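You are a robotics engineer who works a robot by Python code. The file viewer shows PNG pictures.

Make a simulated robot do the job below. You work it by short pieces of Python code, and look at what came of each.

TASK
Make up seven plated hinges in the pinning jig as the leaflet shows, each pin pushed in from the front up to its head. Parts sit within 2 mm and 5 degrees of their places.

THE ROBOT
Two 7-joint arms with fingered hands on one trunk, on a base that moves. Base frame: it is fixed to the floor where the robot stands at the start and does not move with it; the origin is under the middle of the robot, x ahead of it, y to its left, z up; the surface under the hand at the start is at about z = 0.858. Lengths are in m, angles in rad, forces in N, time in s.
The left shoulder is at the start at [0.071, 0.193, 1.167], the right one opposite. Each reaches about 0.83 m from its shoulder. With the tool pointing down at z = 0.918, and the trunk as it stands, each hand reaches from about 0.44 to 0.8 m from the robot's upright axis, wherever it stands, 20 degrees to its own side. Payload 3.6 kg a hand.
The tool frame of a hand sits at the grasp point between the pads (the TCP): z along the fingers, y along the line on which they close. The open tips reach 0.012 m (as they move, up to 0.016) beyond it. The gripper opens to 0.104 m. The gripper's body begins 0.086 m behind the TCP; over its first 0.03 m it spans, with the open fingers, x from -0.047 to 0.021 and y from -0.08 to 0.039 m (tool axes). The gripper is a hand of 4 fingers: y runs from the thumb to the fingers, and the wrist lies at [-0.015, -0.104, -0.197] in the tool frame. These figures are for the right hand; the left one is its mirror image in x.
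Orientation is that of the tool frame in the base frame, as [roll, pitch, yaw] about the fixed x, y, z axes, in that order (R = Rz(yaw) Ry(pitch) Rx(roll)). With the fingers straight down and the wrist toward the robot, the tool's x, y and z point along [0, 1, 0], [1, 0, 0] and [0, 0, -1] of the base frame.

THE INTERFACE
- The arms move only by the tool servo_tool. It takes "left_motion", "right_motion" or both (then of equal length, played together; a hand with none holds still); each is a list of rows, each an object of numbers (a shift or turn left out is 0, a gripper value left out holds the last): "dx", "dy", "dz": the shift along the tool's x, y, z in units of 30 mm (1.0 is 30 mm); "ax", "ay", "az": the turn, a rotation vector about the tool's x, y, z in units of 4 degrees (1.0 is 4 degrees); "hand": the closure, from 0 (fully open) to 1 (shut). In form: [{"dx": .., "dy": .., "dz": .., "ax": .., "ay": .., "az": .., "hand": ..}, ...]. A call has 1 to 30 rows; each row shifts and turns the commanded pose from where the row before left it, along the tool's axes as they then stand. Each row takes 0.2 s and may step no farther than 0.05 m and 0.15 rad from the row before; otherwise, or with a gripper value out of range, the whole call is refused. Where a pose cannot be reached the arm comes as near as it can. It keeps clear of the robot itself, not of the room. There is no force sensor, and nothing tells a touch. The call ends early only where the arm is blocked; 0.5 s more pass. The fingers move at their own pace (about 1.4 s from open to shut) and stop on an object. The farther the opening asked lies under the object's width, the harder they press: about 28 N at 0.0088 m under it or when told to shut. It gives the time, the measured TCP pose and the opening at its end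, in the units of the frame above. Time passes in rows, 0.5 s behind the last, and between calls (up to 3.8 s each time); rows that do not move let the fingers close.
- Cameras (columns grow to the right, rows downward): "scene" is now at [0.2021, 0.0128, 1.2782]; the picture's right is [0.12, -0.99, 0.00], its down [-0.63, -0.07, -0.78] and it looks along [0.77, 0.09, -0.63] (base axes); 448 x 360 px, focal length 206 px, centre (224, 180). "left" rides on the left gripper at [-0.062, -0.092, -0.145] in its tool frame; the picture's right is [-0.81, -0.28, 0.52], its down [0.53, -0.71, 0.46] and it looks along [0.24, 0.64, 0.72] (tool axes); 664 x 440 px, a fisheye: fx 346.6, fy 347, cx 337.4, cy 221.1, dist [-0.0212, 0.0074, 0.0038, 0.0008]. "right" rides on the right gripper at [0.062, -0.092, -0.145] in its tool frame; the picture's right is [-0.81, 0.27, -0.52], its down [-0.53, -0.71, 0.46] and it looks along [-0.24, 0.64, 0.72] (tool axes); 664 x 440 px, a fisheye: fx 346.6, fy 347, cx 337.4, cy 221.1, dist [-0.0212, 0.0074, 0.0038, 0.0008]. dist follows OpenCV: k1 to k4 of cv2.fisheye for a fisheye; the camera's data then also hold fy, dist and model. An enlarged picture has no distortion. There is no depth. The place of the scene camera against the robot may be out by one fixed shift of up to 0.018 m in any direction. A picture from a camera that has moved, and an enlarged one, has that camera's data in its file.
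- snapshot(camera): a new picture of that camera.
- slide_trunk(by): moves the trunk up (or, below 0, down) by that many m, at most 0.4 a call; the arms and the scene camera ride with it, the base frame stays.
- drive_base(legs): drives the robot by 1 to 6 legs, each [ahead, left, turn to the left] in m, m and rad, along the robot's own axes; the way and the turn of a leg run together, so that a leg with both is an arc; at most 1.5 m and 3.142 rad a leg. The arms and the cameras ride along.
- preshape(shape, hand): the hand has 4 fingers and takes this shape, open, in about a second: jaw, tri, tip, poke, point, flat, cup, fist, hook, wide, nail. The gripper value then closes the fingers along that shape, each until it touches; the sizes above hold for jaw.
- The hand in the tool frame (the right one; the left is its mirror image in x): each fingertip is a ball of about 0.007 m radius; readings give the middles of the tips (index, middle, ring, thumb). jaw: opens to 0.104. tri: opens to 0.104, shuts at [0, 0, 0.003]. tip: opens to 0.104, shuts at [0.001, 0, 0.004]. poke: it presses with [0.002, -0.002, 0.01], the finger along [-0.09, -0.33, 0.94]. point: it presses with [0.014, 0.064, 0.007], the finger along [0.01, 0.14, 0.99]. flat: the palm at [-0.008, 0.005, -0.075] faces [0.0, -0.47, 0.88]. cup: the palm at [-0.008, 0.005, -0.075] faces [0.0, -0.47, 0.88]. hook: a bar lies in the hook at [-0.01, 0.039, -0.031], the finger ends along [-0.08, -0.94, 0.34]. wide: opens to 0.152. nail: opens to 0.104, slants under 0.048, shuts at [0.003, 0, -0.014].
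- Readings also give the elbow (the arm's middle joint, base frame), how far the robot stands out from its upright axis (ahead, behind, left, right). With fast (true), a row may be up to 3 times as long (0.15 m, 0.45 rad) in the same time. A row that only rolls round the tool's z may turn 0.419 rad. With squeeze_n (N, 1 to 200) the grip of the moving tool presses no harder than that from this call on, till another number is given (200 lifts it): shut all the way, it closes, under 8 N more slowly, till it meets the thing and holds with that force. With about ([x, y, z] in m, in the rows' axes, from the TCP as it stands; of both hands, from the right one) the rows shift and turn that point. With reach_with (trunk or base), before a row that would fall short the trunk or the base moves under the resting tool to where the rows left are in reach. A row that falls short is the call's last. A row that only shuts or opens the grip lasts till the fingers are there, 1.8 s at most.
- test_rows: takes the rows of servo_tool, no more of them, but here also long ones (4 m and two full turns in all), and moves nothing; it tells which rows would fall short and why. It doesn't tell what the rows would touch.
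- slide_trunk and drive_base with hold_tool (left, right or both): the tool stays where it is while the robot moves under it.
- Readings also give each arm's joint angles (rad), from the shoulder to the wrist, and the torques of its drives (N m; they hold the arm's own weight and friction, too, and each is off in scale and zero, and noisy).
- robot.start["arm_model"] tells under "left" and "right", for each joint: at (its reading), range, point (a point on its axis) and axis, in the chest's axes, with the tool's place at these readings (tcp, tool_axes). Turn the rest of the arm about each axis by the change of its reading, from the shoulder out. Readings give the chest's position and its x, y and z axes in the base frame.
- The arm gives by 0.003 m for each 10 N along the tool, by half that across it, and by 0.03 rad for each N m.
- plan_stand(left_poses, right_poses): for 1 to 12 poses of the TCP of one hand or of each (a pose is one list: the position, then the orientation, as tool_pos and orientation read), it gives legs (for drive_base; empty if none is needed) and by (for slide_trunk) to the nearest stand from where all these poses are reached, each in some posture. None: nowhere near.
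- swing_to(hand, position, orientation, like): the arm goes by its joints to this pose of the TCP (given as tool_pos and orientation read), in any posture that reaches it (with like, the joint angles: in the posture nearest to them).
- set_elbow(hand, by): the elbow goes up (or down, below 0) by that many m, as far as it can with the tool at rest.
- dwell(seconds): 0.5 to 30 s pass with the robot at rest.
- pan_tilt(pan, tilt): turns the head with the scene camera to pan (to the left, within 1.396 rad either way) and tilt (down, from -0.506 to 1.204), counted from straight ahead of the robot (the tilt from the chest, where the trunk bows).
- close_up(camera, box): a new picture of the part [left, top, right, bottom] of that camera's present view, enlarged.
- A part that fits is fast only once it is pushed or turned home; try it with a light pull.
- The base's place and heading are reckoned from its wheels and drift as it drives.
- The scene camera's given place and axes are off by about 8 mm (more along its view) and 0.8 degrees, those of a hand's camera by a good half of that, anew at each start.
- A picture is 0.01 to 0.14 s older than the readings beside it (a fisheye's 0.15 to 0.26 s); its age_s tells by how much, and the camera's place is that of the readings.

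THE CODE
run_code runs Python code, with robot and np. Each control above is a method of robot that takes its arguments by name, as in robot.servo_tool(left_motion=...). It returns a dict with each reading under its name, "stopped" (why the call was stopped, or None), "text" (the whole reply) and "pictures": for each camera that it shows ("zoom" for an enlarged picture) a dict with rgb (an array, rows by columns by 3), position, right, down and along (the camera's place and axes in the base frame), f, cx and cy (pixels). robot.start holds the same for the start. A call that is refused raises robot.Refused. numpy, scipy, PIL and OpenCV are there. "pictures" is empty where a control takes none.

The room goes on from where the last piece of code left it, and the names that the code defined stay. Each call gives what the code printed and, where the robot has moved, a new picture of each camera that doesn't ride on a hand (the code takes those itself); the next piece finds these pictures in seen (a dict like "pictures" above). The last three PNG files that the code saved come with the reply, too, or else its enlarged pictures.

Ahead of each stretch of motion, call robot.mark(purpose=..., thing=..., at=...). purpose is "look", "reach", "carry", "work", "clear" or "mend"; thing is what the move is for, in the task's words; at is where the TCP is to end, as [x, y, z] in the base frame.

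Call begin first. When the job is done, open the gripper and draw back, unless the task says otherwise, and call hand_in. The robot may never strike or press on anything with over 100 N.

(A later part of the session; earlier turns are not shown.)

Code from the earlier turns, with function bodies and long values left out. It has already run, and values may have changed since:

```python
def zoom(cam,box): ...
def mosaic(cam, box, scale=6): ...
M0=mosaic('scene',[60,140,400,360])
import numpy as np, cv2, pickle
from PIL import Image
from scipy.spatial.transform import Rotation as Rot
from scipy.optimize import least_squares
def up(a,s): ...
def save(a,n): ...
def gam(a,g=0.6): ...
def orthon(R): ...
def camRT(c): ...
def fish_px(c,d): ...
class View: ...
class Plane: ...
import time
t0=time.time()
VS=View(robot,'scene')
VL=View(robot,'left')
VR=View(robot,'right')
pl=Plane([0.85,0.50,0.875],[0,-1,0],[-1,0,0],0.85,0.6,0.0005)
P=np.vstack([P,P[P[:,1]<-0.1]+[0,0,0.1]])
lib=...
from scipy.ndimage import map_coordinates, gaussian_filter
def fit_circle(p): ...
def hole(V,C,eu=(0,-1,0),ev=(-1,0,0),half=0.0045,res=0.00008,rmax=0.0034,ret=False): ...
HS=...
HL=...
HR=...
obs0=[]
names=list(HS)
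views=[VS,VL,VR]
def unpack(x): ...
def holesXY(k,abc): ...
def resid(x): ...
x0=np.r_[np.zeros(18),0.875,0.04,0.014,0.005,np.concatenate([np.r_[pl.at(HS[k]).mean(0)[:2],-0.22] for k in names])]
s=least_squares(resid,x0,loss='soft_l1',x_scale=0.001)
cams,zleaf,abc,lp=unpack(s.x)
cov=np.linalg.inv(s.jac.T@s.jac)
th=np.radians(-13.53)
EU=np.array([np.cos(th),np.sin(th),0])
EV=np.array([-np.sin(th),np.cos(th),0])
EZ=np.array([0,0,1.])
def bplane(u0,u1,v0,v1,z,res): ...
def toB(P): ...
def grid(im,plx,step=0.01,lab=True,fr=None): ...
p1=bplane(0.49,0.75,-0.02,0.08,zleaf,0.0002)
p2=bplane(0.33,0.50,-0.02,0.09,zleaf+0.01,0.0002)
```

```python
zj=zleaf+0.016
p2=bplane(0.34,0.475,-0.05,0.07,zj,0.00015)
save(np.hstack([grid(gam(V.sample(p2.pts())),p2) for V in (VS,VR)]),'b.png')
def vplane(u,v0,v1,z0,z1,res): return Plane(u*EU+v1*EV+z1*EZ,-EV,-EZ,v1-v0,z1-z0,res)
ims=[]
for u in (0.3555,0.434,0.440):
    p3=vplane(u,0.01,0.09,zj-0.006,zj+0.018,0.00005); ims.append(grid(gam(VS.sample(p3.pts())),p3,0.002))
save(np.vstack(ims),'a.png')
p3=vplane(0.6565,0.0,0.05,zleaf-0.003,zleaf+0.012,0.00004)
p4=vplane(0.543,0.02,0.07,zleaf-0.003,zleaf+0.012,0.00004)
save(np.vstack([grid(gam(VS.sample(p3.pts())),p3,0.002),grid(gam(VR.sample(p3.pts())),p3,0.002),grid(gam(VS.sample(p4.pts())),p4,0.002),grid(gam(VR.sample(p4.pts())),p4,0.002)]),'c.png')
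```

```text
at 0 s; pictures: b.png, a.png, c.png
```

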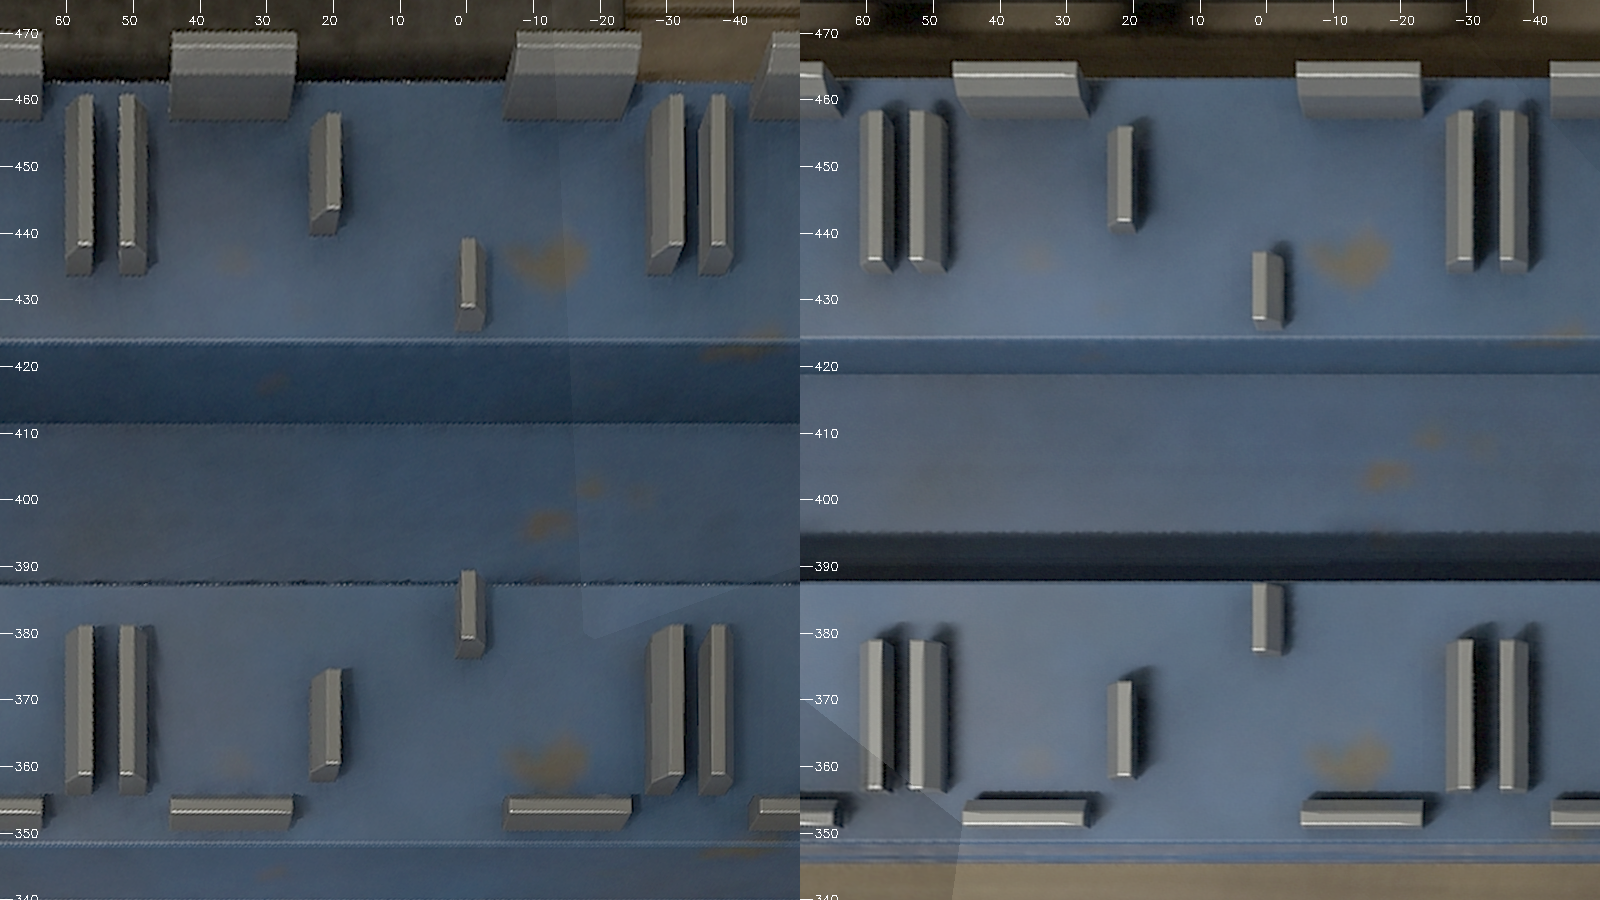

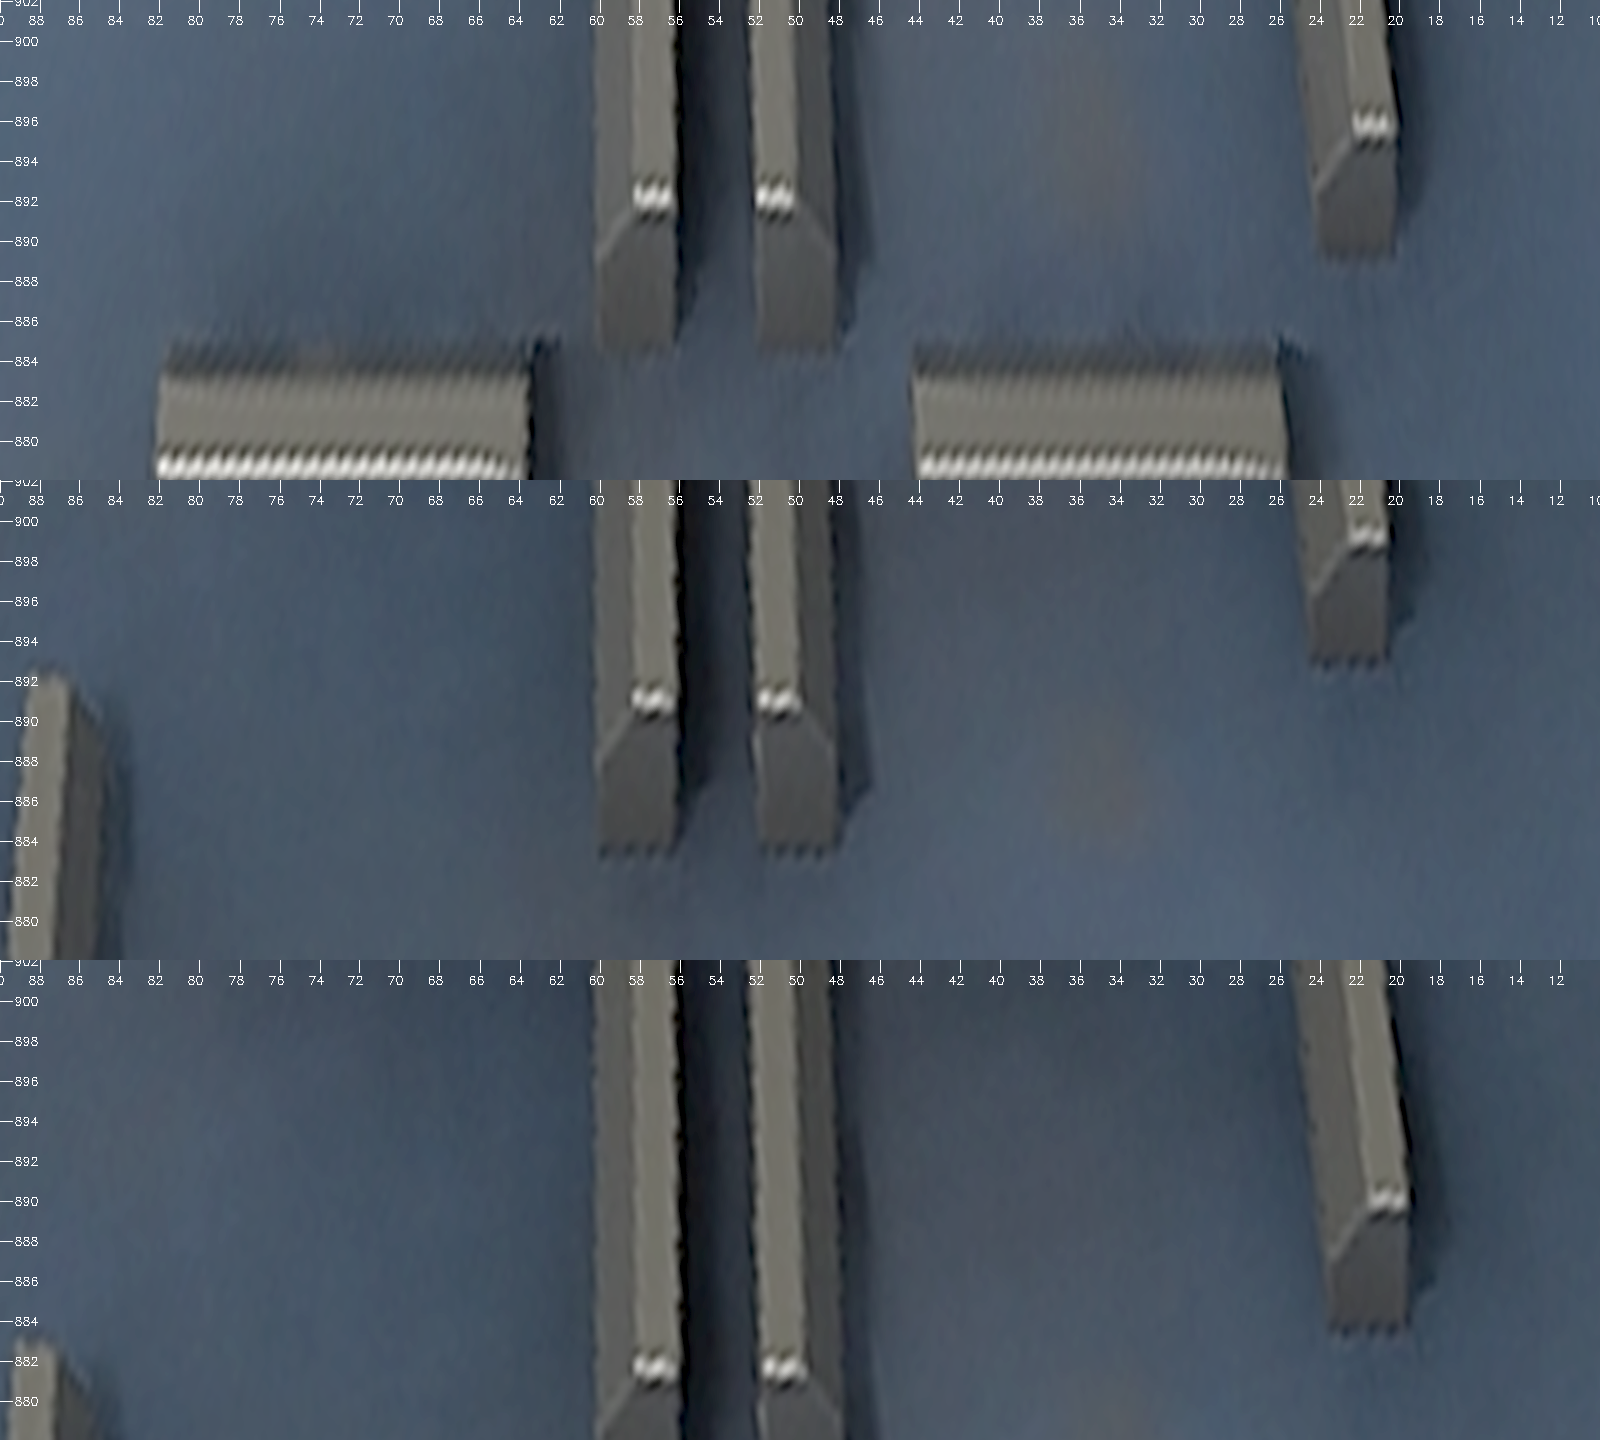

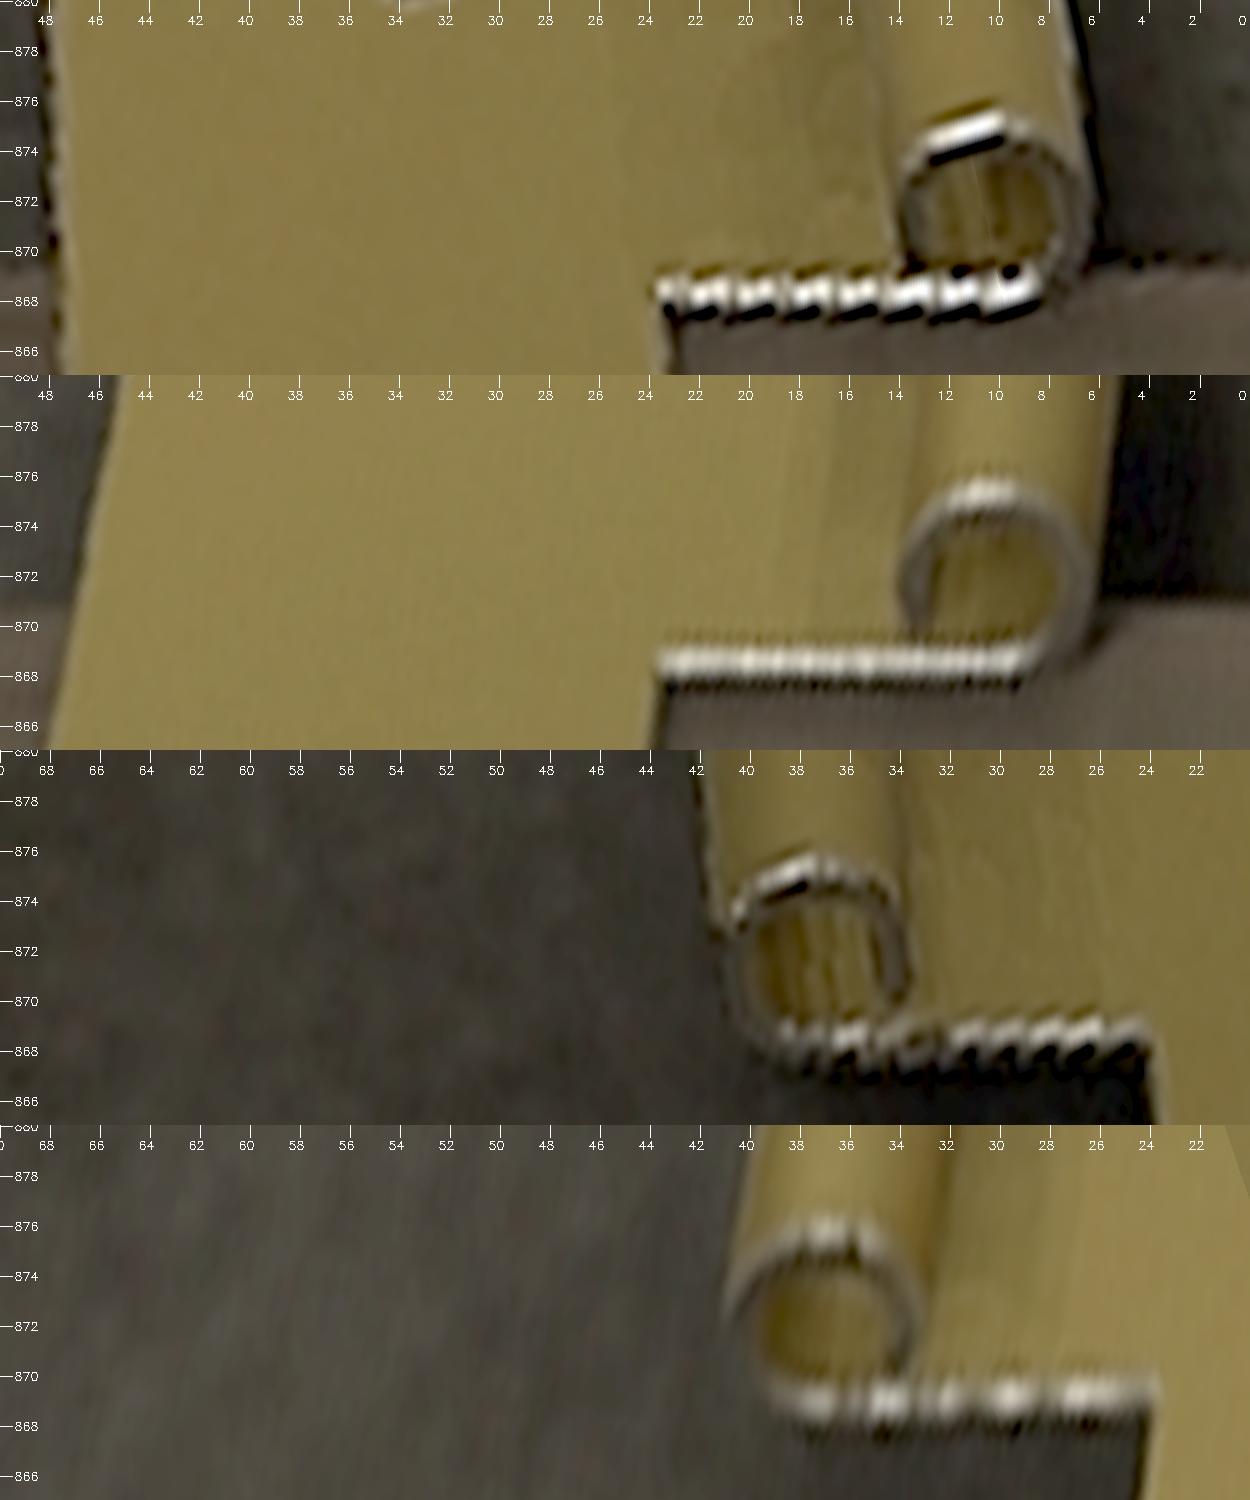

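```python
a=zoom('scene',[75,160,135,208])['rgb']; b=zoom('scene',[100,110,160,158])['rgb']
save(up(gam(np.hstack([a,b])),1.7),'a.png')
a=zoom('right',[335,160,445,270])['rgb']; b=zoom('right',[265,330,375,440])['rgb']
c=zoom('left',[240,130,350,240])['rgb']; d=zoom('left',[310,310,420,420])['rgb']
save(gam(np.vstack([np.hstack([a,b]),np.hstack([c,d])])),'b.png')
def tri(rays):
    A=np.zeros((3,3));b=np.zeros(3)
    for o,d in rays:
        d=d/np.linalg.norm(d);M=np.eye(3)-np.outer(d,d);A+=M;b+=M@o
    p=np.linalg.solve(A,b); return p,[np.linalg.norm(np.cross(p-o,d/np.linalg.norm(d))) for o,d in rays]
def ray0(V,uv):  # from the first rectified pictures (uncorrected poses)
    d=V.R0.T@(pl.at(uv)[0]-V.t0); return V.t,V.R@d
heads=[((1549,603),(1621,664),(1452,700)),((1572,502),(1646,562),(1475,606)),((1596,400),(1672,459),(1498,511))]
for h in heads:
    p,e=tri([ray0(V,uv) for V,uv in zip(views,h)]);print('head',toB(p),np.array(e))
for h in [((1443,733),(1450,742),(1418,767)),((1462,651),(1470,659),(1437,688)),((1481,568),(1491,576),(1457,608)),((1558,236),(1576,243),(1534,289))]:
    p,e=tri([ray0(V,uv) for V,uv in zip(views,h)]);print('foot',toB(p),np.array(e))
for h in [((753,812),(749,797),(766,822)),((921,850),(915,837),(930,861))]:
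    p,e=tri([ray0(V,uv) for V,uv in zip(views,h)]);print('bolt',toB(p),np.array(e))
for h in [((857,88),(855,71),(877,106)),((1647,266),None,(1650,290)),((1400,464),(1398,462),(1400,489))]:
    p,e=tri([ray0(V,uv) for V,uv in zip(views,h) if uv]);print('card',toB(p),np.array(e))
```

```text
head [[ 0.5016 -0.0902  0.9595]] [0.0004 0.0003 0.0002]
head [[ 0.5416 -0.0903  0.9591]] [0.0004 0.0003 0.0002]
head [[ 0.5818 -0.0904  0.959 ]] [0.0005 0.0004 0.0001]
foot [[ 0.501  -0.0903  0.8898]] [0.0002 0.0001 0.0003]
foot [[ 0.5413 -0.0904  0.8891]] [0.0004 0.0002 0.0002]
foot [[ 0.5818 -0.0906  0.8887]] [0.0002 0.0002 0.0001]
foot [[ 0.7419 -0.0905  0.8893]] [0.0001 0.0001 0.0001]
bolt [[0.4065 0.2289 0.8623]] [0.0001 0.0001 0.0001]
bolt [[0.4066 0.1414 0.8626]] [0.0002 0.0001 0.0002]
card [[0.7898 0.2658 0.8531]] [0.0002 0.0009 0.0009]
card [[ 0.7949 -0.1549  0.849 ]] [0.0002 0.0002]
card [[ 0.6481 -0.0499  0.8648]] [0.0008 0.0011 0.001 ]
at 0 s; pictures: a.png, b.png
```

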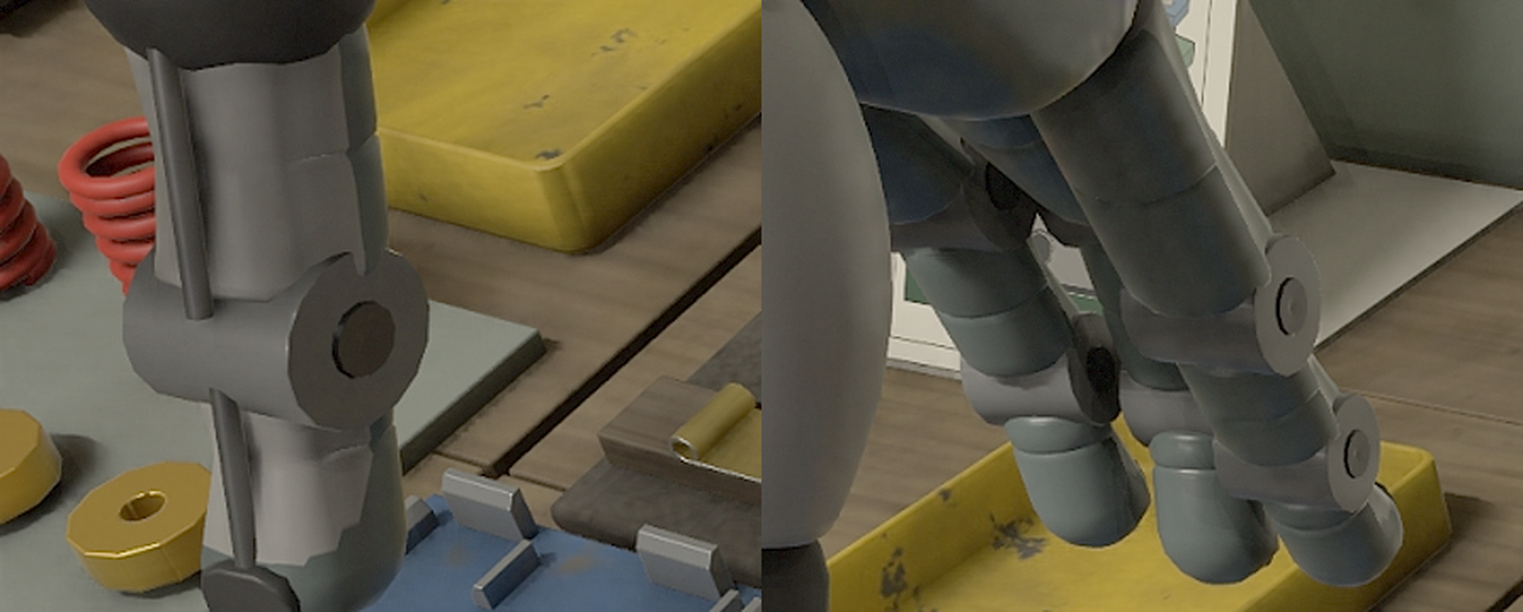

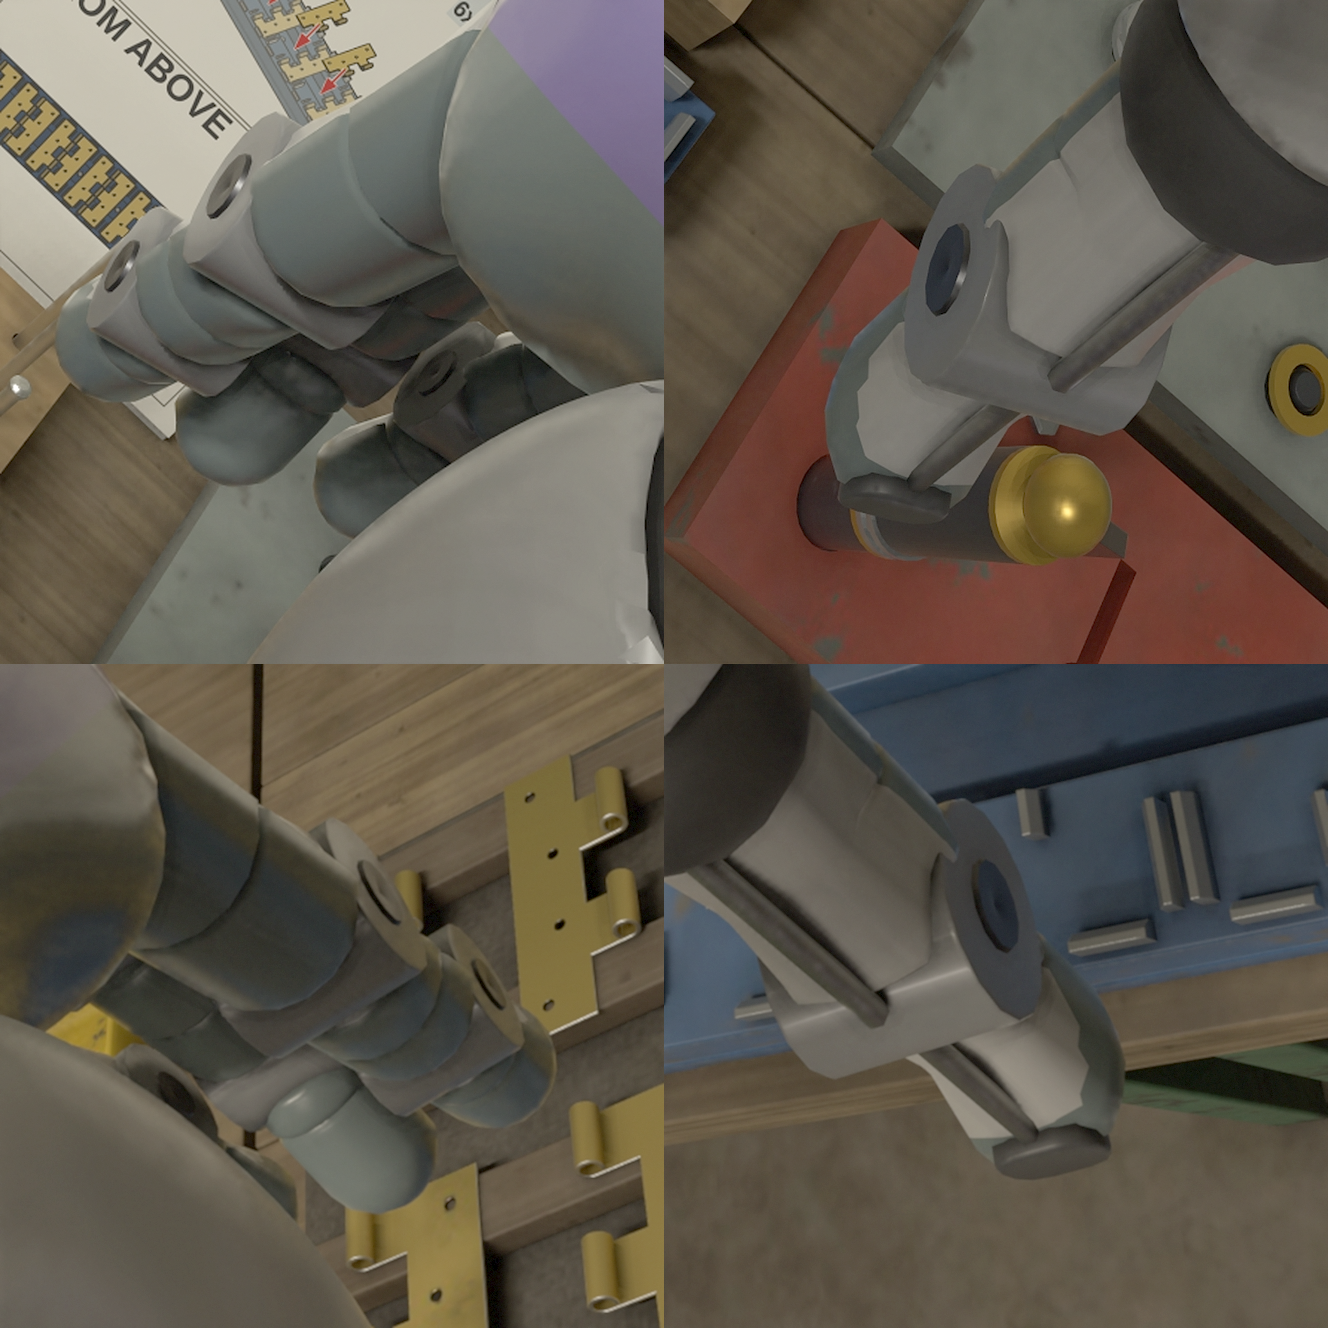

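```python
lib=r'''
AM=robot.start['arm_model']
def Rrpy(o): return Rot.from_euler('xyz',o).as_matrix()
def rpy(R): return Rot.from_matrix(R).as_euler('xyz')
def rv(v): return Rot.from_rotvec(v).as_matrix()
def fk(h,q,full=False):
    m=AM[h]; R=np.eye(3);t=np.zeros(3); pts=[];axs=[]
    for i in range(7):
        a=np.array(m['axis'][i]);a/=np.linalg.norm(a);p=np.array(m['point'][i])
        pts.append(R@p+t);axs.append(R@a)
        d=q[i]-m['at'][i]; K=np.array([[0,-a[2],a[1]],[a[2],0,-a[0]],[-a[1],a[0],0]])
        Ri=np.eye(3)+np.sin(d)*K+(1-np.cos(d))*K@K; t=t+R@(p-Ri@p); R=R@Ri
    P=R@np.array(m['tcp'])+t; Rt=R@orthon(np.array(m['tool_axes']).T)
    return (P,Rt,np.array(pts),np.array(axs)) if full else (P,Rt)
def ik(h,P,R,q0,n=80):
    rg=np.array(AM[h]['range']); q=np.array(q0,float); mid=rg.mean(1); hw=(rg[:,1]-rg[:,0])/2
    for it in range(n):
        p,r,pts,axs=fk(h,q,True)
        e=np.r_[P-p,0.3*Rot.from_matrix(R@r.T).as_rotvec()]
        J=np.vstack([np.cross(axs,p-pts).T,0.3*axs.T])
        Ji=J.T@np.linalg.inv(J@J.T+1e-4*np.eye(6))
        g=-0.15*((q-mid)/hw)**5*(it<n-15)
        dq=Ji@e+(np.eye(7)-Ji@J)@g; dq*=min(1,0.3/max(np.abs(dq).max(),1e-9))
        q=np.clip(q+dq,rg[:,0],rg[:,1])
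    return q,np.linalg.norm(e),np.min(np.minimum(q-rg[:,0],rg[:,1]-q))
'''
open('lib3.py','w').write(lib); exec(lib)
st=robot.start
Rc=np.array(st['chest axes']).T; pc=np.array(st['chest position'])
for h in('left','right'):
    p,R=fk(h,st[h+'_joint angles']); print(Rc@p+pc,rpy(Rc@R))
print(Rc)
RB=np.stack([EU,EV,EZ],1)
def Rin(h,tilt=0,yaw=0):  # in bench axes: fingers down, pinch across the bench, wrist outward
    s=1 if h=='right' else -1
    R=np.array([[-s,0,0],[0,s,0],[0,0,-1.]]).T
    return rv([0,0,np.radians(yaw)])@rv([0,-np.radians(tilt),0])@R
print(Rin('right',30))
def pose(pB,RBt): return list(RB@np.array(pB))+list(rpy(RB@RBt))
for tilt in (0,20,35):
  for nm,L,Rr in (('L all',[(0.406,0.45,0.89),(0.406,0.19,0.89),(0.687,0.47,0.87),(0.687,0.25,0.87)],[]),('R all',[],[(0.406,0.45,0.89),(0.406,-0.09,0.89),(0.687,0.47,0.87),(0.687,0.03,0.87)]),('both',[(0.406,0.45,0.89),(0.406,0.27,0.89),(0.687,0.47,0.87),(0.687,0.32,0.87)],[(0.406,0.18,0.89),(0.406,-0.09,0.89),(0.687,0.25,0.87),(0.687,0.03,0.87)])):
    kw={}
    if L: kw['left_poses']=[pose(p,Rin('left',tilt)) for p in L]
    if Rr: kw['right_poses']=[pose(p,Rin('right',tilt)) for p in Rr]
    r=robot.plan_stand(**kw); print(tilt,nm,r['text'])
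```

```text
[0.4152 0.1822 1.0999] [-3.1403 -0.0006  1.57  ]
[ 0.3813 -0.1791  1.1855] [-3.1403  0.0012  1.5704]
[[ 0.8808  0.      0.4734]
 [ 0.      1.      0.    ]
 [-0.4734  0.      0.8808]]
[[-0.866  0.     0.5  ]
 [ 0.     1.     0.   ]
 [-0.5    0.    -0.866]]
0 L all legs: [[0.225, 0.15, 0.0]]
by: 0.0
0 R all legs: [[0.225, 0.225, 0.0]]
by: -0.1
0 both legs: [[0.15, 0.225, 0.0], [0.0, 0.0, -0.262]]
by: -0.2
20 L all legs: [[0.225, 0.15, 0.0], [0.0, 0.0, -0.262]]
by: 0.1
20 R all legs: [[0.225, 0.15, 0.0]]
by: 0.0
20 both legs: [[0.225, 0.225, 0.0], [0.0, 0.0, -0.262]]
by: 0.1
35 L all legs: [[0.225, 0.15, 0.0], [0.0, 0.0, -0.262]]
by: 0.1
35 R all legs: [[0.225, 0.15, 0.0]]
by: 0.0
35 both legs: [[0.225, 0.225, 0.0], [0.0, 0.0, -0.262]]
by: 0.1
at 0 s; pictures: scene
```

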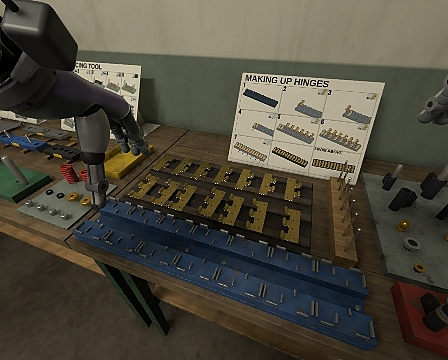

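```python
def margin(h,pB,RBt,u0,v0,q0=None,dz=0,hd=0):
    Rh=rv([0,0,hd])
    p=Rc.T@(Rh.T@(np.array(pB)-[u0,v0,0])-pc-[0,0,dz]); R=Rc.T@Rh.T@RBt
    best=None
    for q0 in ([AM[h]['at'],[0.8,0.6,-0.3,1.2,0.8,-0.8,0.5]] if q0 is None else [q0]):
        q,e,m=ik(h,p,R,q0,50)
        if best is None or (m-100*e)>(best[2]-100*best[1]): best=(q,e,m)
    return best
for tilt in (0,20,35):
  for u0 in (0.0,0.06,0.12):
    out=[]
    for p in [(0.406,0.47,0.895),(0.406,0.19,0.895),(0.406,-0.09,0.895),(0.687,0.47,0.875),(0.687,0.25,0.875),(0.687,0.035,0.875)]:
        q,e,m=margin('right',p,Rin('right',tilt),u0,0.25); out.append('%.0f/%.2f/%.2f'%(e*1000,m,q[3]))
    print(tilt,u0,out)
```

```text
0 0.0 ['0/0.41/1.54', '0/0.45/2.06', '0/0.70/1.72', '118/0.13/0.35', '38/0.41/0.45', '44/0.39/0.42']
0 0.06 ['0/0.43/1.75', '0/0.22/2.30', '0/0.59/1.93', '54/0.13/0.46', '0/0.54/0.68', '0/0.48/0.58']
0 0.12 ['0/0.40/1.92', '0/0.00/2.51', '0/0.41/2.10', '28/0.00/0.22', '0/0.77/1.21', '0/0.58/1.16']
20 0.0 ['0/0.43/1.77', '0/0.19/2.32', '0/0.57/1.95', '58/0.12/0.45', '0/0.58/0.77', '0/0.65/0.68']
20 0.06 ['0/0.40/1.94', '8/0.00/2.51', '0/0.39/2.12', '0/0.07/0.45', '0/0.80/1.26', '0/0.85/1.20']
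20 0.12 ['0/0.33/2.07', '111/0.00/2.51', '0/0.25/2.26', '0/0.30/1.05', '0/0.92/1.59', '0/0.95/1.54']
35 0.0 ['0/0.41/1.89', '0/0.05/2.46', '0/0.45/2.07', '29/0.00/0.13', '0/0.77/1.14', '0/1.05/1.09']
35 0.06 ['0/0.35/2.02', '76/0.00/2.51', '0/0.30/2.21', '0/0.26/0.93', '0/0.92/1.50', '0/1.06/1.45']
35 0.12 ['0/0.27/2.12', '200/0.00/2.51', '0/0.19/2.32', '0/0.37/1.29', '0/0.73/1.78', '0/0.77/1.74']
at 0 s; pictures: none, as the robot has not moved
```

```python
a=zoom('left',[330,240,530,440])['rgb']; b=zoom('left',[464,240,664,440])['rgb']; c=zoom('right',[0,240,200,440])['rgb']
save(gam(np.hstack([a,b,c])),'a.png')
# leg foot from the scene mosaic
for uv in [(635,1175),(600,1160),(662,1130),(530,1125)]:
    d=VS.R@np.array([(uv[0]-M0['cx'])/M0['f'],(uv[1]-M0['cy'])/M0['f'],1]); p=VS.t+d*(-VS.t[2]/d[2]); print(toB(p))
def Rpick(yaw=0,roll=0):  # right hand, pin along -x of the tool, fingers ahead
    R=np.array([[0,0,1],[0,-1,0],[1,0,0.]]).T
    return rv([0,0,np.radians(yaw)])@R
def Rins(roll=0): return rv([np.radians(roll),0,0])@Rin('right')
for u0,v0,dz in ((0.04,0.32,0),(0.0,0.32,0.0),(0.02,0.32,0.08),(-0.08,0.2,0)):
    print('stand',u0,v0,dz)
    for roll in (0,-20,20):
        out=[]
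        for v in (0.447,0.36,0.27,0.185,0.1,0.01,-0.077):
            q,e,m=margin('right',(0.265,v,0.895),Rins(roll),u0,v0,dz=dz); out.append('%.0f/%.2f/%.2f'%(e*1000,m,q[3]))
        print(' ins',roll,out)
    for yaw in (0,30,60):
        out=[]
        for u in (0.5,0.62,0.74):
            q,e,m=margin('right',(u,-0.09,0.95),Rpick(yaw),u0,v0,dz=dz); out.append('%.0f/%.2f/%.2f'%(e*1000,m,q[3]))
        print(' pick',yaw,out)
    if dz==0 and u0>=0:
      for tilt in (0,10,20):
        out=[]
        for p in [(0.406,0.47,0.895),(0.406,0.27,0.895),(0.406,0.19,0.895),(0.406,-0.09,0.895),(0.687,0.47,0.875),(0.687,0.25,0.875),(0.687,0.035,0.875)]:
            q,e,m=margin('right',p,Rin('right',tilt),u0,v0); out.append('%.0f/%.2f/%.2f'%(e*1000,m,q[3]))
        print(' leaf',tilt,out)
```

```text
[[0.3876 0.4538 0.    ]]
[[0.3865 0.4877 0.    ]]
[[ 0.4233  0.4493 -0.    ]]
[[0.3874 0.5593 0.    ]]
stand 0.04 0.32 0
 ins 0 ['0/0.15/2.36', '28/0.00/2.51', '91/0.00/2.51', '94/0.00/2.51', '25/0.00/2.51', '0/0.17/2.34', '0/0.45/2.06']
 ins -20 ['0/0.37/2.15', '0/0.10/2.42', '51/0.00/2.51', '99/0.00/2.51', '98/0.00/2.51', '21/0.00/2.51', '0/0.19/2.32']
 ins 20 ['0/0.06/2.45', '42/0.00/2.51', '61/0.00/2.51', '14/0.00/2.51', '0/0.15/2.36', '0/0.42/2.09', '0/0.38/1.78']
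 pick 0 ['0/0.20/2.22', '0/0.27/1.87', '0/0.37/1.37']
 pick 30 ['0/0.47/2.04', '0/0.77/1.74', '0/0.84/1.27']
 pick 60 ['0/0.87/1.63', '0/0.93/1.27', '0/0.37/0.40']
 leaf 0 ['0/0.62/1.90', '0/0.30/2.22', '0/0.30/2.21', '0/0.64/1.64', '44/0.15/0.37', '0/0.41/0.44', '26/0.00/0.03']
 leaf 10 ['0/0.50/2.01', '0/0.17/2.34', '0/0.17/2.34', '0/0.60/1.75', '13/0.00/0.03', '0/0.76/0.91', '0/0.43/0.47']
 leaf 20 ['0/0.41/2.10', '0/0.06/2.46', '0/0.06/2.46', '0/0.63/1.84', '0/0.30/0.71', '0/0.88/1.17', '0/0.72/0.89']
stand 0.0 0.32 0.0
 ins 0 ['0/0.25/2.26', '0/0.05/2.46', '28/0.00/2.51', '26/0.00/2.51', '0/0.06/2.46', '0/0.27/2.25', '0/0.54/1.97']
 ins -20 ['0/0.44/2.06', '0/0.20/2.32', '0/0.00/2.51', '39/0.00/2.51', '31/0.00/2.51', '0/0.07/2.45', '0/0.29/2.23']
 ins 20 ['0/0.17/2.35', '0/0.03/2.48', '0/0.00/2.51', '0/0.08/2.43', '0/0.25/2.26', '0/0.48/2.01', '0/0.32/1.69']
 pick 0 ['0/0.22/2.11', '0/0.37/1.72', '0/0.21/1.14']
 pick 30 ['0/0.55/1.96', '0/0.81/1.61', '0/0.83/1.04']
 pick 60 ['0/0.90/1.53', '0/0.93/1.09', '35/0.30/0.33']
 leaf 0 ['0/0.63/1.75', '0/0.45/2.06', '0/0.45/2.06', '0/0.58/1.49', '73/0.23/0.47', '35/0.30/0.33', '58/0.41/0.44']
 leaf 10 ['0/0.64/1.88', '0/0.32/2.20', '0/0.32/2.19', '0/0.63/1.62', '53/0.15/0.38', '1/0.16/0.19', '32/0.00/0.03']
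 leaf 20 ['0/0.53/1.98', '0/0.20/2.32', '0/0.20/2.31', '0/0.68/1.73', '22/0.00/0.03', '0/0.73/0.84', '1/0.16/0.19']
stand 0.02 0.32 0.08
 ins 0 ['0/0.32/2.20', '0/0.12/2.39', '0/0.02/2.50', '0/0.02/2.49', '0/0.13/2.38', '0/0.33/2.18', '0/0.60/1.92']
 ins -20 ['0/0.46/2.02', '0/0.24/2.27', '0/0.05/2.46', '17/0.00/2.51', '9/0.00/2.51', '0/0.11/2.40', '0/0.33/2.19']
 ins 20 ['0/0.28/2.23', '0/0.16/2.36', '0/0.13/2.38', '0/0.20/2.31', '0/0.36/2.15', '0/0.55/1.91', '0/0.37/1.59']
 pick 0 ['0/0.14/1.92', '0/0.16/1.56', '0/0.28/0.95']
 pick 30 ['0/0.75/1.76', '0/0.67/1.43', '0/0.61/0.82']
 pick 60 ['0/1.00/1.33', '0/0.82/0.86', '53/0.39/0.42']
stand -0.08 0.2 0
 ins 0 ['0/0.34/1.66', '0/0.57/1.94', '0/0.36/2.15', '0/0.24/2.27', '0/0.21/2.30', '0/0.27/2.24', '0/0.42/2.09']
 ins -20 ['0/0.10/1.36', '0/0.39/1.72', '0/0.51/2.00', '0/0.33/2.19', '0/0.21/2.30', '0/0.19/2.32', '0/0.27/2.24']
 ins 20 ['0/0.54/1.81', '0/0.48/2.04', '0/0.33/2.19', '0/0.27/2.24', '0/0.30/2.21', '0/0.43/2.09', '0/0.57/1.88']
 pick 0 ['0/0.29/1.94', '0/0.20/1.44', '0/0.18/0.45']
 pick 30 ['0/0.50/1.96', '0/0.74/1.50', '0/0.66/0.70']
 pick 60 ['0/0.86/1.65', '0/1.01/1.10', '58/0.31/0.35']
at 0 s; pictures: a.png
```

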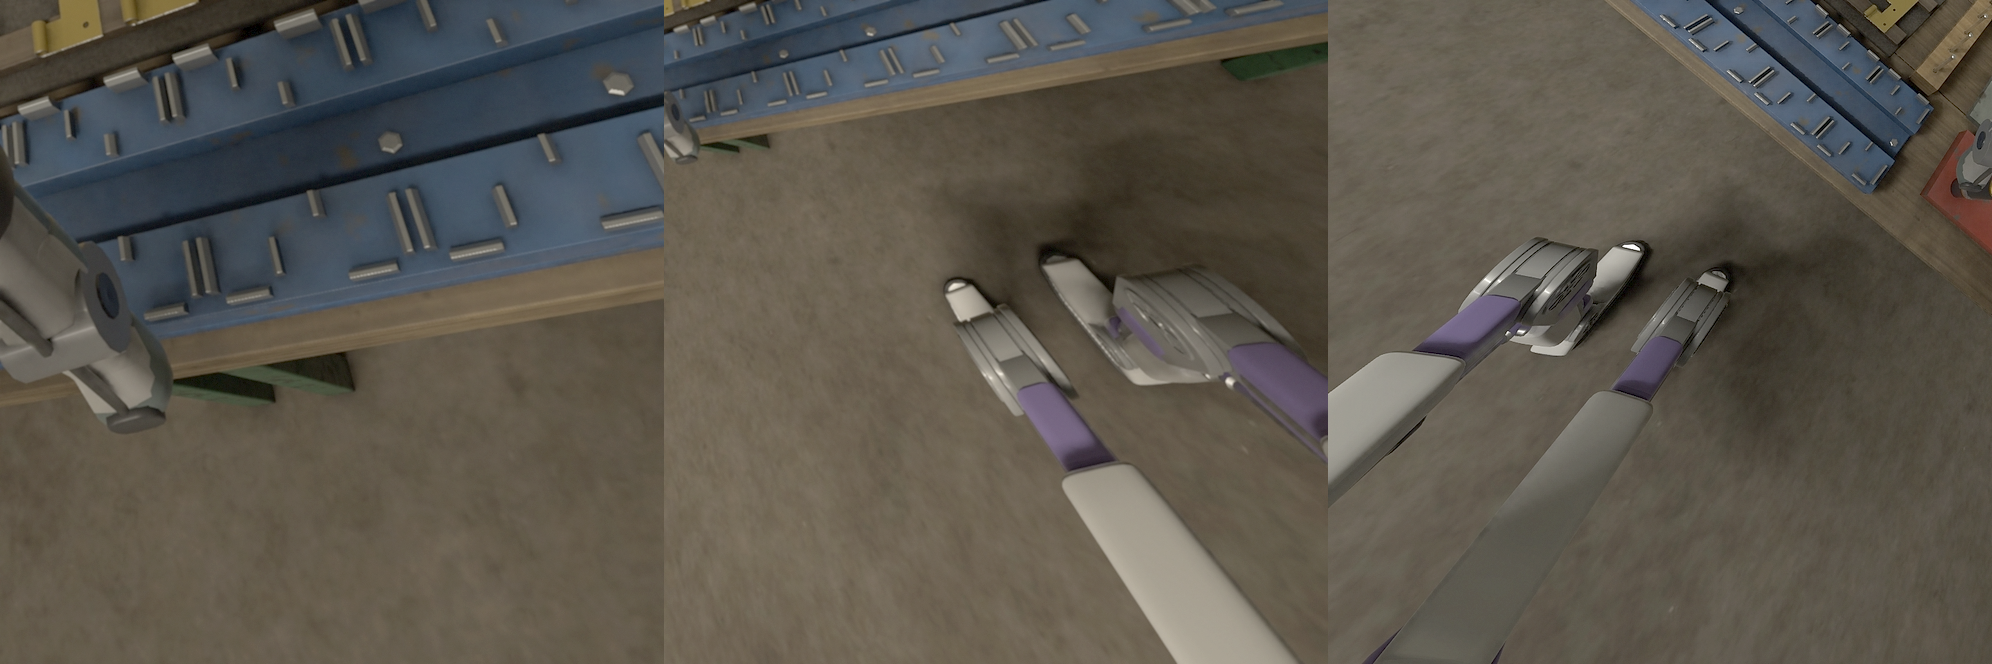

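```python
lib=r'''
from scipy.ndimage import gaussian_filter1d
def unit(a): return a/np.linalg.norm(a,axis=-1,keepdims=True)
def f_notblue(c): return -(c[...,2]-c[...,0])/(c[...,2]+c[...,0]+25)
def f_yellow(c): return ((c[...,0]+c[...,1])/2-c[...,2])/60.
def f_bright(c): return c.mean(-1)/120.
def find_edges(V,P,T,O,feat,rng=0.001,thr=0.1,n=41,sig=0.00016,tang=0.0004,prior=0.8):
    """P points, T tangents, O outward directions (world). feat is high inside. Gives observed rays (camera axes) and ok."""
    Dw=P-V.t; dist=np.linalg.norm(Dw,axis=1); d=Dw/dist[:,None]
    nn=unit(np.cross(d,T)); nn*=np.sign((nn*O).sum(1)+1e-12)[:,None]
    s=np.linspace(-1,1,n)*(rng+3*sig)
    C=0
    for a in (-tang,0,tang):
        Q=(Dw+a*T)[:,None,:]+s[None,:,None]*nn[:,None,:]
        C=C+V.sample_dirs(Q@V.R).astype(np.float32)/3
    ds=s[1]-s[0]
    sg=max(sig,np.median(dist)*V.pix*0.6) if hasattr(V,'pix') else sig
    F=feat(C); g=-gaussian_filter1d(F,sg/ds,axis=1,order=1,mode='nearest')*(sg/ds)*2.5
    w=np.exp(-0.5*(s/(rng*prior))**2)
    pk=np.zeros_like(g,bool); pk[:,1:-1]=(g[:,1:-1]>=g[:,:-2])&(g[:,1:-1]>g[:,2:])
    k=np.argmax(g*w*pk,1); k=np.clip(k,1,n-2); i=np.arange(len(P))
    a,b,c=g[i,k-1],g[i,k],g[i,k+1]; off=0.5*(a-c)/np.minimum(a-2*b+c,-1e-9)
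    e=s[k]+np.clip(off,-1,1)*ds
    ok=(b>thr)&pk[i,k]&(np.abs(e)<rng*1.1)&(d@V.R[:,2]>0.2)
    return unit((Dw+e[:,None]*nn)@V.R),ok,e
def line_res(R,t,D,P,T):
    """distance (m) between rays D (camera axes) and lines (P,T)"""
    n=unit(np.cross(P-t,T)); return ((D@R.T)*n).sum(1)*np.linalg.norm(P-t,axis=1)
JP=dict(pitch=87.4,vb=37.6,vi=13.2,th=4.1,h=7.3,h0=4.0,ch=2.2,b0=28.,b1=50.3,i0=34.,i1=48.5,a0=19.,a1=29.5,ue=51.,s0=16.,s1=34.2,fth=4.1,fh=5.,fh0=2.,bth=5.,bh=14.,bh0=10.,bch=2.5)
def prism(face,sgn,lo,hi,th,h,h0,ch,along):
    sec=np.array([[0,0],[th,0],[th,h],[ch,h],[0,h0]]); c=face+sgn*sec[:,0]
    V=[np.c_[np.full(5,e),c,sec[:,1]] if along=='u' else np.c_[c,np.full(5,e),sec[:,1]] for e in (lo,hi)]
    return np.vstack(V)
def jig_verts(p):
    G=[]
    for s in (1,-1):
        G.append(prism(p['vb'],1,s*p['b0'],s*p['b1'],p['th'],p['h'],p['h0'],p['ch'],'u'))
        G.append(prism(-p['vb'],-1,s*p['b0'],s*p['b1'],p['th'],p['h'],p['h0'],p['ch'],'u'))
        G.append(prism(p['vi'],-1,s*p['i0'],s*p['i1'],p['th'],p['h'],p['h0'],p['ch'],'u'))
        G.append(prism(-p['vi'],1,s*p['a0'],s*p['a1'],p['th'],p['h'],p['h0'],p['ch'],'u'))
        G.append(prism(-p['ue'],-1,s*p['s0'],s*p['s1'],p['fth'],p['fh'],p['fh0'],p['ch'],'v'))
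        G.append(prism(p['ue'],1,s*p['s0'],s*p['s1'],p['bth'],p['bh'],p['bh0'],p['bch'],'v'))
    G=np.array(G)
    return np.concatenate([G+[0,(3-k)*p['pitch'],0] for k in range(7)])/1000
PE=[(i,(i+1)%5,i,5) for i in range(5)]+[(5+i,5+(i+1)%5,i,6) for i in range(5)]+[(i,5+i,(i-1)%5,i) for i in range(5)]
def prism_normals(G):
    c=G.mean(1); N=[];Q=[]
    for i in range(5):
        n=unit(np.cross(G[:,(i+1)%5]-G[:,i],G[:,5+i]-G[:,i])); N.append(n);Q.append(G[:,i])
    a=unit(G[:,5]-G[:,0]); N+=[a,a];Q+=[G[:,0],G[:,5]]
    N=np.stack(N,1);Q=np.stack(Q,1); N*=np.sign(((Q-c[:,None])*N).sum(-1))[...,None]
    return N,Q
def jig_samples(G,cam,step=0.003,gi=None):
    N,Q=prism_normals(G); fr=((cam-Q)*N).sum(-1)>0; out=[]
    for g in (range(len(G)) if gi is None else gi):
        for a,b,f1,f2 in PE:
            if fr[g,f1]!=fr[g,f2]:
                L=np.linalg.norm(G[g,a]-G[g,b]); m=max(1,int(L/step))
                dv=unit(G[g,a]-cam)
                if L*np.linalg.norm(np.cross(dv,(G[g,a]-G[g,b])/L))<0.002: continue
                for k in range(m): out.append((g,a,b,(k+0.5)/m))
    o=np.array(out); return o[:,0].astype(int),o[:,1].astype(int),o[:,2].astype(int),o[:,3]
def jig_PT(G,S):
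    g,a,b,f=S; A=G[g,a];B=G[g,b]; P=A+(B-A)*f[:,None]
    return P,unit(B-A),P-G[g].mean(1)
def sel(S,m): return tuple(x[m] for x in S)
def covered(V,P):
    D=(P-V.t)@V.R; ok=np.zeros(len(P),bool)
    for z in V.tiles:
        q=fish_px(z,np.where(D[:,2:]>0.01,D,[9,9,.01]));hh,ww=z['rgb'].shape[:2]
        ok|=(q[:,0]>6)&(q[:,0]<ww-6)&(q[:,1]>6)&(q[:,1]<hh-6)
    return ok
'''
open('lib4.py','w').write(lib); exec(lib)
VS.pix=1/1233.;VL.pix=VR.pix=1/1700.
keys=list(JP)
xj=np.r_[0.406,0.0104+2*0.0874,zj,th,[JP[k] for k in keys]]
xj0=xj.copy()
def jpose(x): return rv([0,0,x[3]]),RB@np.array([x[0],x[1],x[2]])
for it,rng in enumerate((0.0015,0.0008,0.0005)):
    G=jig_verts(dict(zip(keys,xj[4:]))); RJ,tJ=jpose(xj); data=[]
    for V in views:
        S=jig_samples(G,RJ.T@(V.t-tJ)); P,T,O=jig_PT(G,S); Pw=P@RJ.T+tJ
        D,ok,e=find_edges(V,Pw,T@RJ.T,O@RJ.T,f_notblue,rng,thr=0.1); ok&=covered(V,Pw)
        data.append((V,sel(S,ok),D[ok])); print(len(ok),ok.sum(),np.median(np.abs(e[ok]))*1000,end=' | ')
    def res(x):
        G=jig_verts(dict(zip(keys,x[4:]))); RJ,tJ=jpose(x); o=[]
        for V,S,D in data:
            P,T,_=jig_PT(G,S); o.append(line_res(V.R,V.t,D,P@RJ.T+tJ,T@RJ.T)/0.0001)
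        return np.concatenate(o+[(x[4:]-xj0[4:])/0.5])
    s=least_squares(res,xj,loss='cauchy',x_scale=np.r_[1e-3,1e-3,1e-3,1e-3,np.ones(len(keys))]); xj=s.x
    print(np.median(np.abs(s.fun)))
print(xj[:3],np.degrees(xj[3]),{k:round(v,2) for k,v in zip(keys,xj[4:])})
```

```text
1351 870 0.401304983725397 | 1320 369 0.3751953255283182 | 1303 461 0.27495694093402 | 0.8685553751879251
1384 912 0.08637530612585186 | 1360 371 0.11121284805853979 | 1356 480 0.10033335218022743 | 0.7481028815902132
8802 678 0.06993934307356293 | 8781 340 0.09901689534743481 | 8077 382 0.1201781013201606 | 0.8291816208544022
[0.4061 0.1849 0.8831] -13.513381094370999 {'pitch': np.float64(87.19), 'vb': np.float64(37.59), 'vi': np.float64(13.03), 'th': np.float64(4.08), 'h': np.float64(7.37), 'h0': np.float64(4.5), 'ch': np.float64(2.01), 'b0': np.float64(28.11), 'b1': np.float64(50.11), 'i0': np.float64(34.24), 'i1': np.float64(47.99), 'a0': np.float64(19.55), 'a1': np.float64(29.43), 'ue': np.float64(51.18), 's0': np.float64(16.02), 's1': np.float64(34.1), 'fth': np.float64(4.2), 'fh': np.float64(6.41), 'fh0': np.float64(2.61), 'bth': np.float64(0.34), 'bh': np.float64(1229.05), 'bh0': np.float64(14.63), 'bch': np.float64(-421.77)}
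at 0 s; pictures: none, as the robot has not moved
```

```python
JP.update(pitch=87.19,vi=13.05,h=7.35,h0=4.4,ch=2.05,bth=4.1,bh=13.2,bh0=10.2,bch=2.05,fh=7.35,fh0=4.4)
keys=['pitch','vb','vi','th','h','h0','ch','b0','b1','i0','i1','a0','a1','ue','s0','s1','fh','fh0']
xj=np.r_[0.4061,0.1849,0.8831,th,[JP[k] for k in keys]]
def jp(x): 
    p=dict(JP);p.update(zip(keys,x[4:]));p['fth']=p['th'];return p
def jig_filter(G,S):
    P,T,O=jig_PT(G,S); back=(S[0]%6==5)
    return sel(S,~back|(P[:,2]<0.0005)&(P[:,0]<0.052))
for it,rng in enumerate((0.001,0.0006,0.0005)):
    G=jig_verts(jp(xj)); RJ,tJ=jpose(xj); data=[]
    for V in views:
        S=jig_filter(G,jig_samples(G,RJ.T@(V.t-tJ))); P,T,O=jig_PT(G,S); Pw=P@RJ.T+tJ
        D,ok,e=find_edges(V,Pw,T@RJ.T,O@RJ.T,f_notblue,rng,thr=0.07); ok&=covered(V,Pw)
        data.append((V,sel(S,ok),D[ok])); print(len(ok),ok.sum(),np.median(e[ok])*1000,np.median(np.abs(e[ok]))*1000,end=' | ')
    def res(x):
        G=jig_verts(jp(x)); RJ,tJ=jpose(x); o=[]
        for V,S,D in data:
            P,T,_=jig_PT(G,S); o.append(line_res(V.R,V.t,D,P@RJ.T+tJ,T@RJ.T)/0.0001)
        return np.concatenate(o)
    s=least_squares(res,xj,loss='cauchy',x_scale=np.r_[1e-3,1e-3,1e-3,1e-3,np.ones(len(keys))]); xj=s.x
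    print(np.median(np.abs(s.fun)))
print(xj[:3],np.degrees(xj[3]),{k:round(float(v),2) for k,v in zip(keys,xj[4:])})
def pinview(V,C,half=0.06,res=0.00015):
    d=unit(C-V.t); eu=unit(np.cross(d,EZ)); ev=np.cross(d,eu)
    h=np.broadcast_to(half,2)
    return Plane(C-h[0]*eu-h[1]*ev,eu,ev,2*h[0],2*h[1],res)
def proj_on(plx,V,P):
    n=np.cross(plx.eu,plx.ev); D=np.atleast_2d(P)-V.t
    return plx.px(V.t+D*(((plx.O-V.t)@n)/(D@n))[:,None])
def draw(im,plx,V,A,B,col=(255,0,0)):
    for a,b in zip(proj_on(plx,V,A),proj_on(plx,V,B)):
        if np.abs(np.r_[a,b]).max()<1e4: cv2.line(im,tuple(np.round((a-.5)*16).astype(int).tolist()),tuple(np.round((b-.5)*16).astype(int).tolist()),col,1,cv2.LINE_AA,4)
ims=[]
Gw=G@RJ.T+tJ
for V in (VS,VR):
    p=pinview(V,tJ-EV*0.175,0.06); im=gam(V.sample(p.pts()))
    for a,b,_,_ in PE: draw(im,p,V,Gw[:,a],Gw[:,b])
    ims.append(im)
save(np.hstack(ims),'a.png')
ims=[]
for V in views:
    p=pinview(V,RB@[0.5015,-0.0903,0.925],(0.015,0.04),0.00008); ims.append(gam(V.sample(p.pts())))
save(np.hstack(ims),'b.png')
```

```text
1171 979 -0.13017580944777574 0.2188146304415371 | 1147 610 -0.08977819958280944 0.1720761977743577 | 1132 755 -0.15218482137762557 0.2566846607475707 | 0.9323177045254678
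1106 886 -0.025117496245706927 0.07597265654868793 | 1071 546 0.016250616481361384 0.10005215068255434 | 1053 635 0.013131713554987623 0.10655596943547016 | 0.8959412373978687
1107 860 -0.019128005786642206 0.0704835360976877 | 1071 526 0.017804872196274902 0.09725274032859119 | 1053 610 0.01786663094694555 0.09674701853162526 | 0.8448467269480691
[0.4061 0.1849 0.8832] -13.51577591629463 {'pitch': 87.2, 'vb': 37.59, 'vi': 12.98, 'th': 4.04, 'h': 7.44, 'h0': 4.3, 'ch': 2.2, 'b0': 28.1, 'b1': 50.12, 'i0': 34.17, 'i1': 47.98, 'a0': 19.59, 'a1': 29.43, 'ue': 51.33, 's0': 16.16, 's1': 34.03, 'fh': 6.88, 'fh0': 2.9}
at 0 s; pictures: a.png, b.png
```

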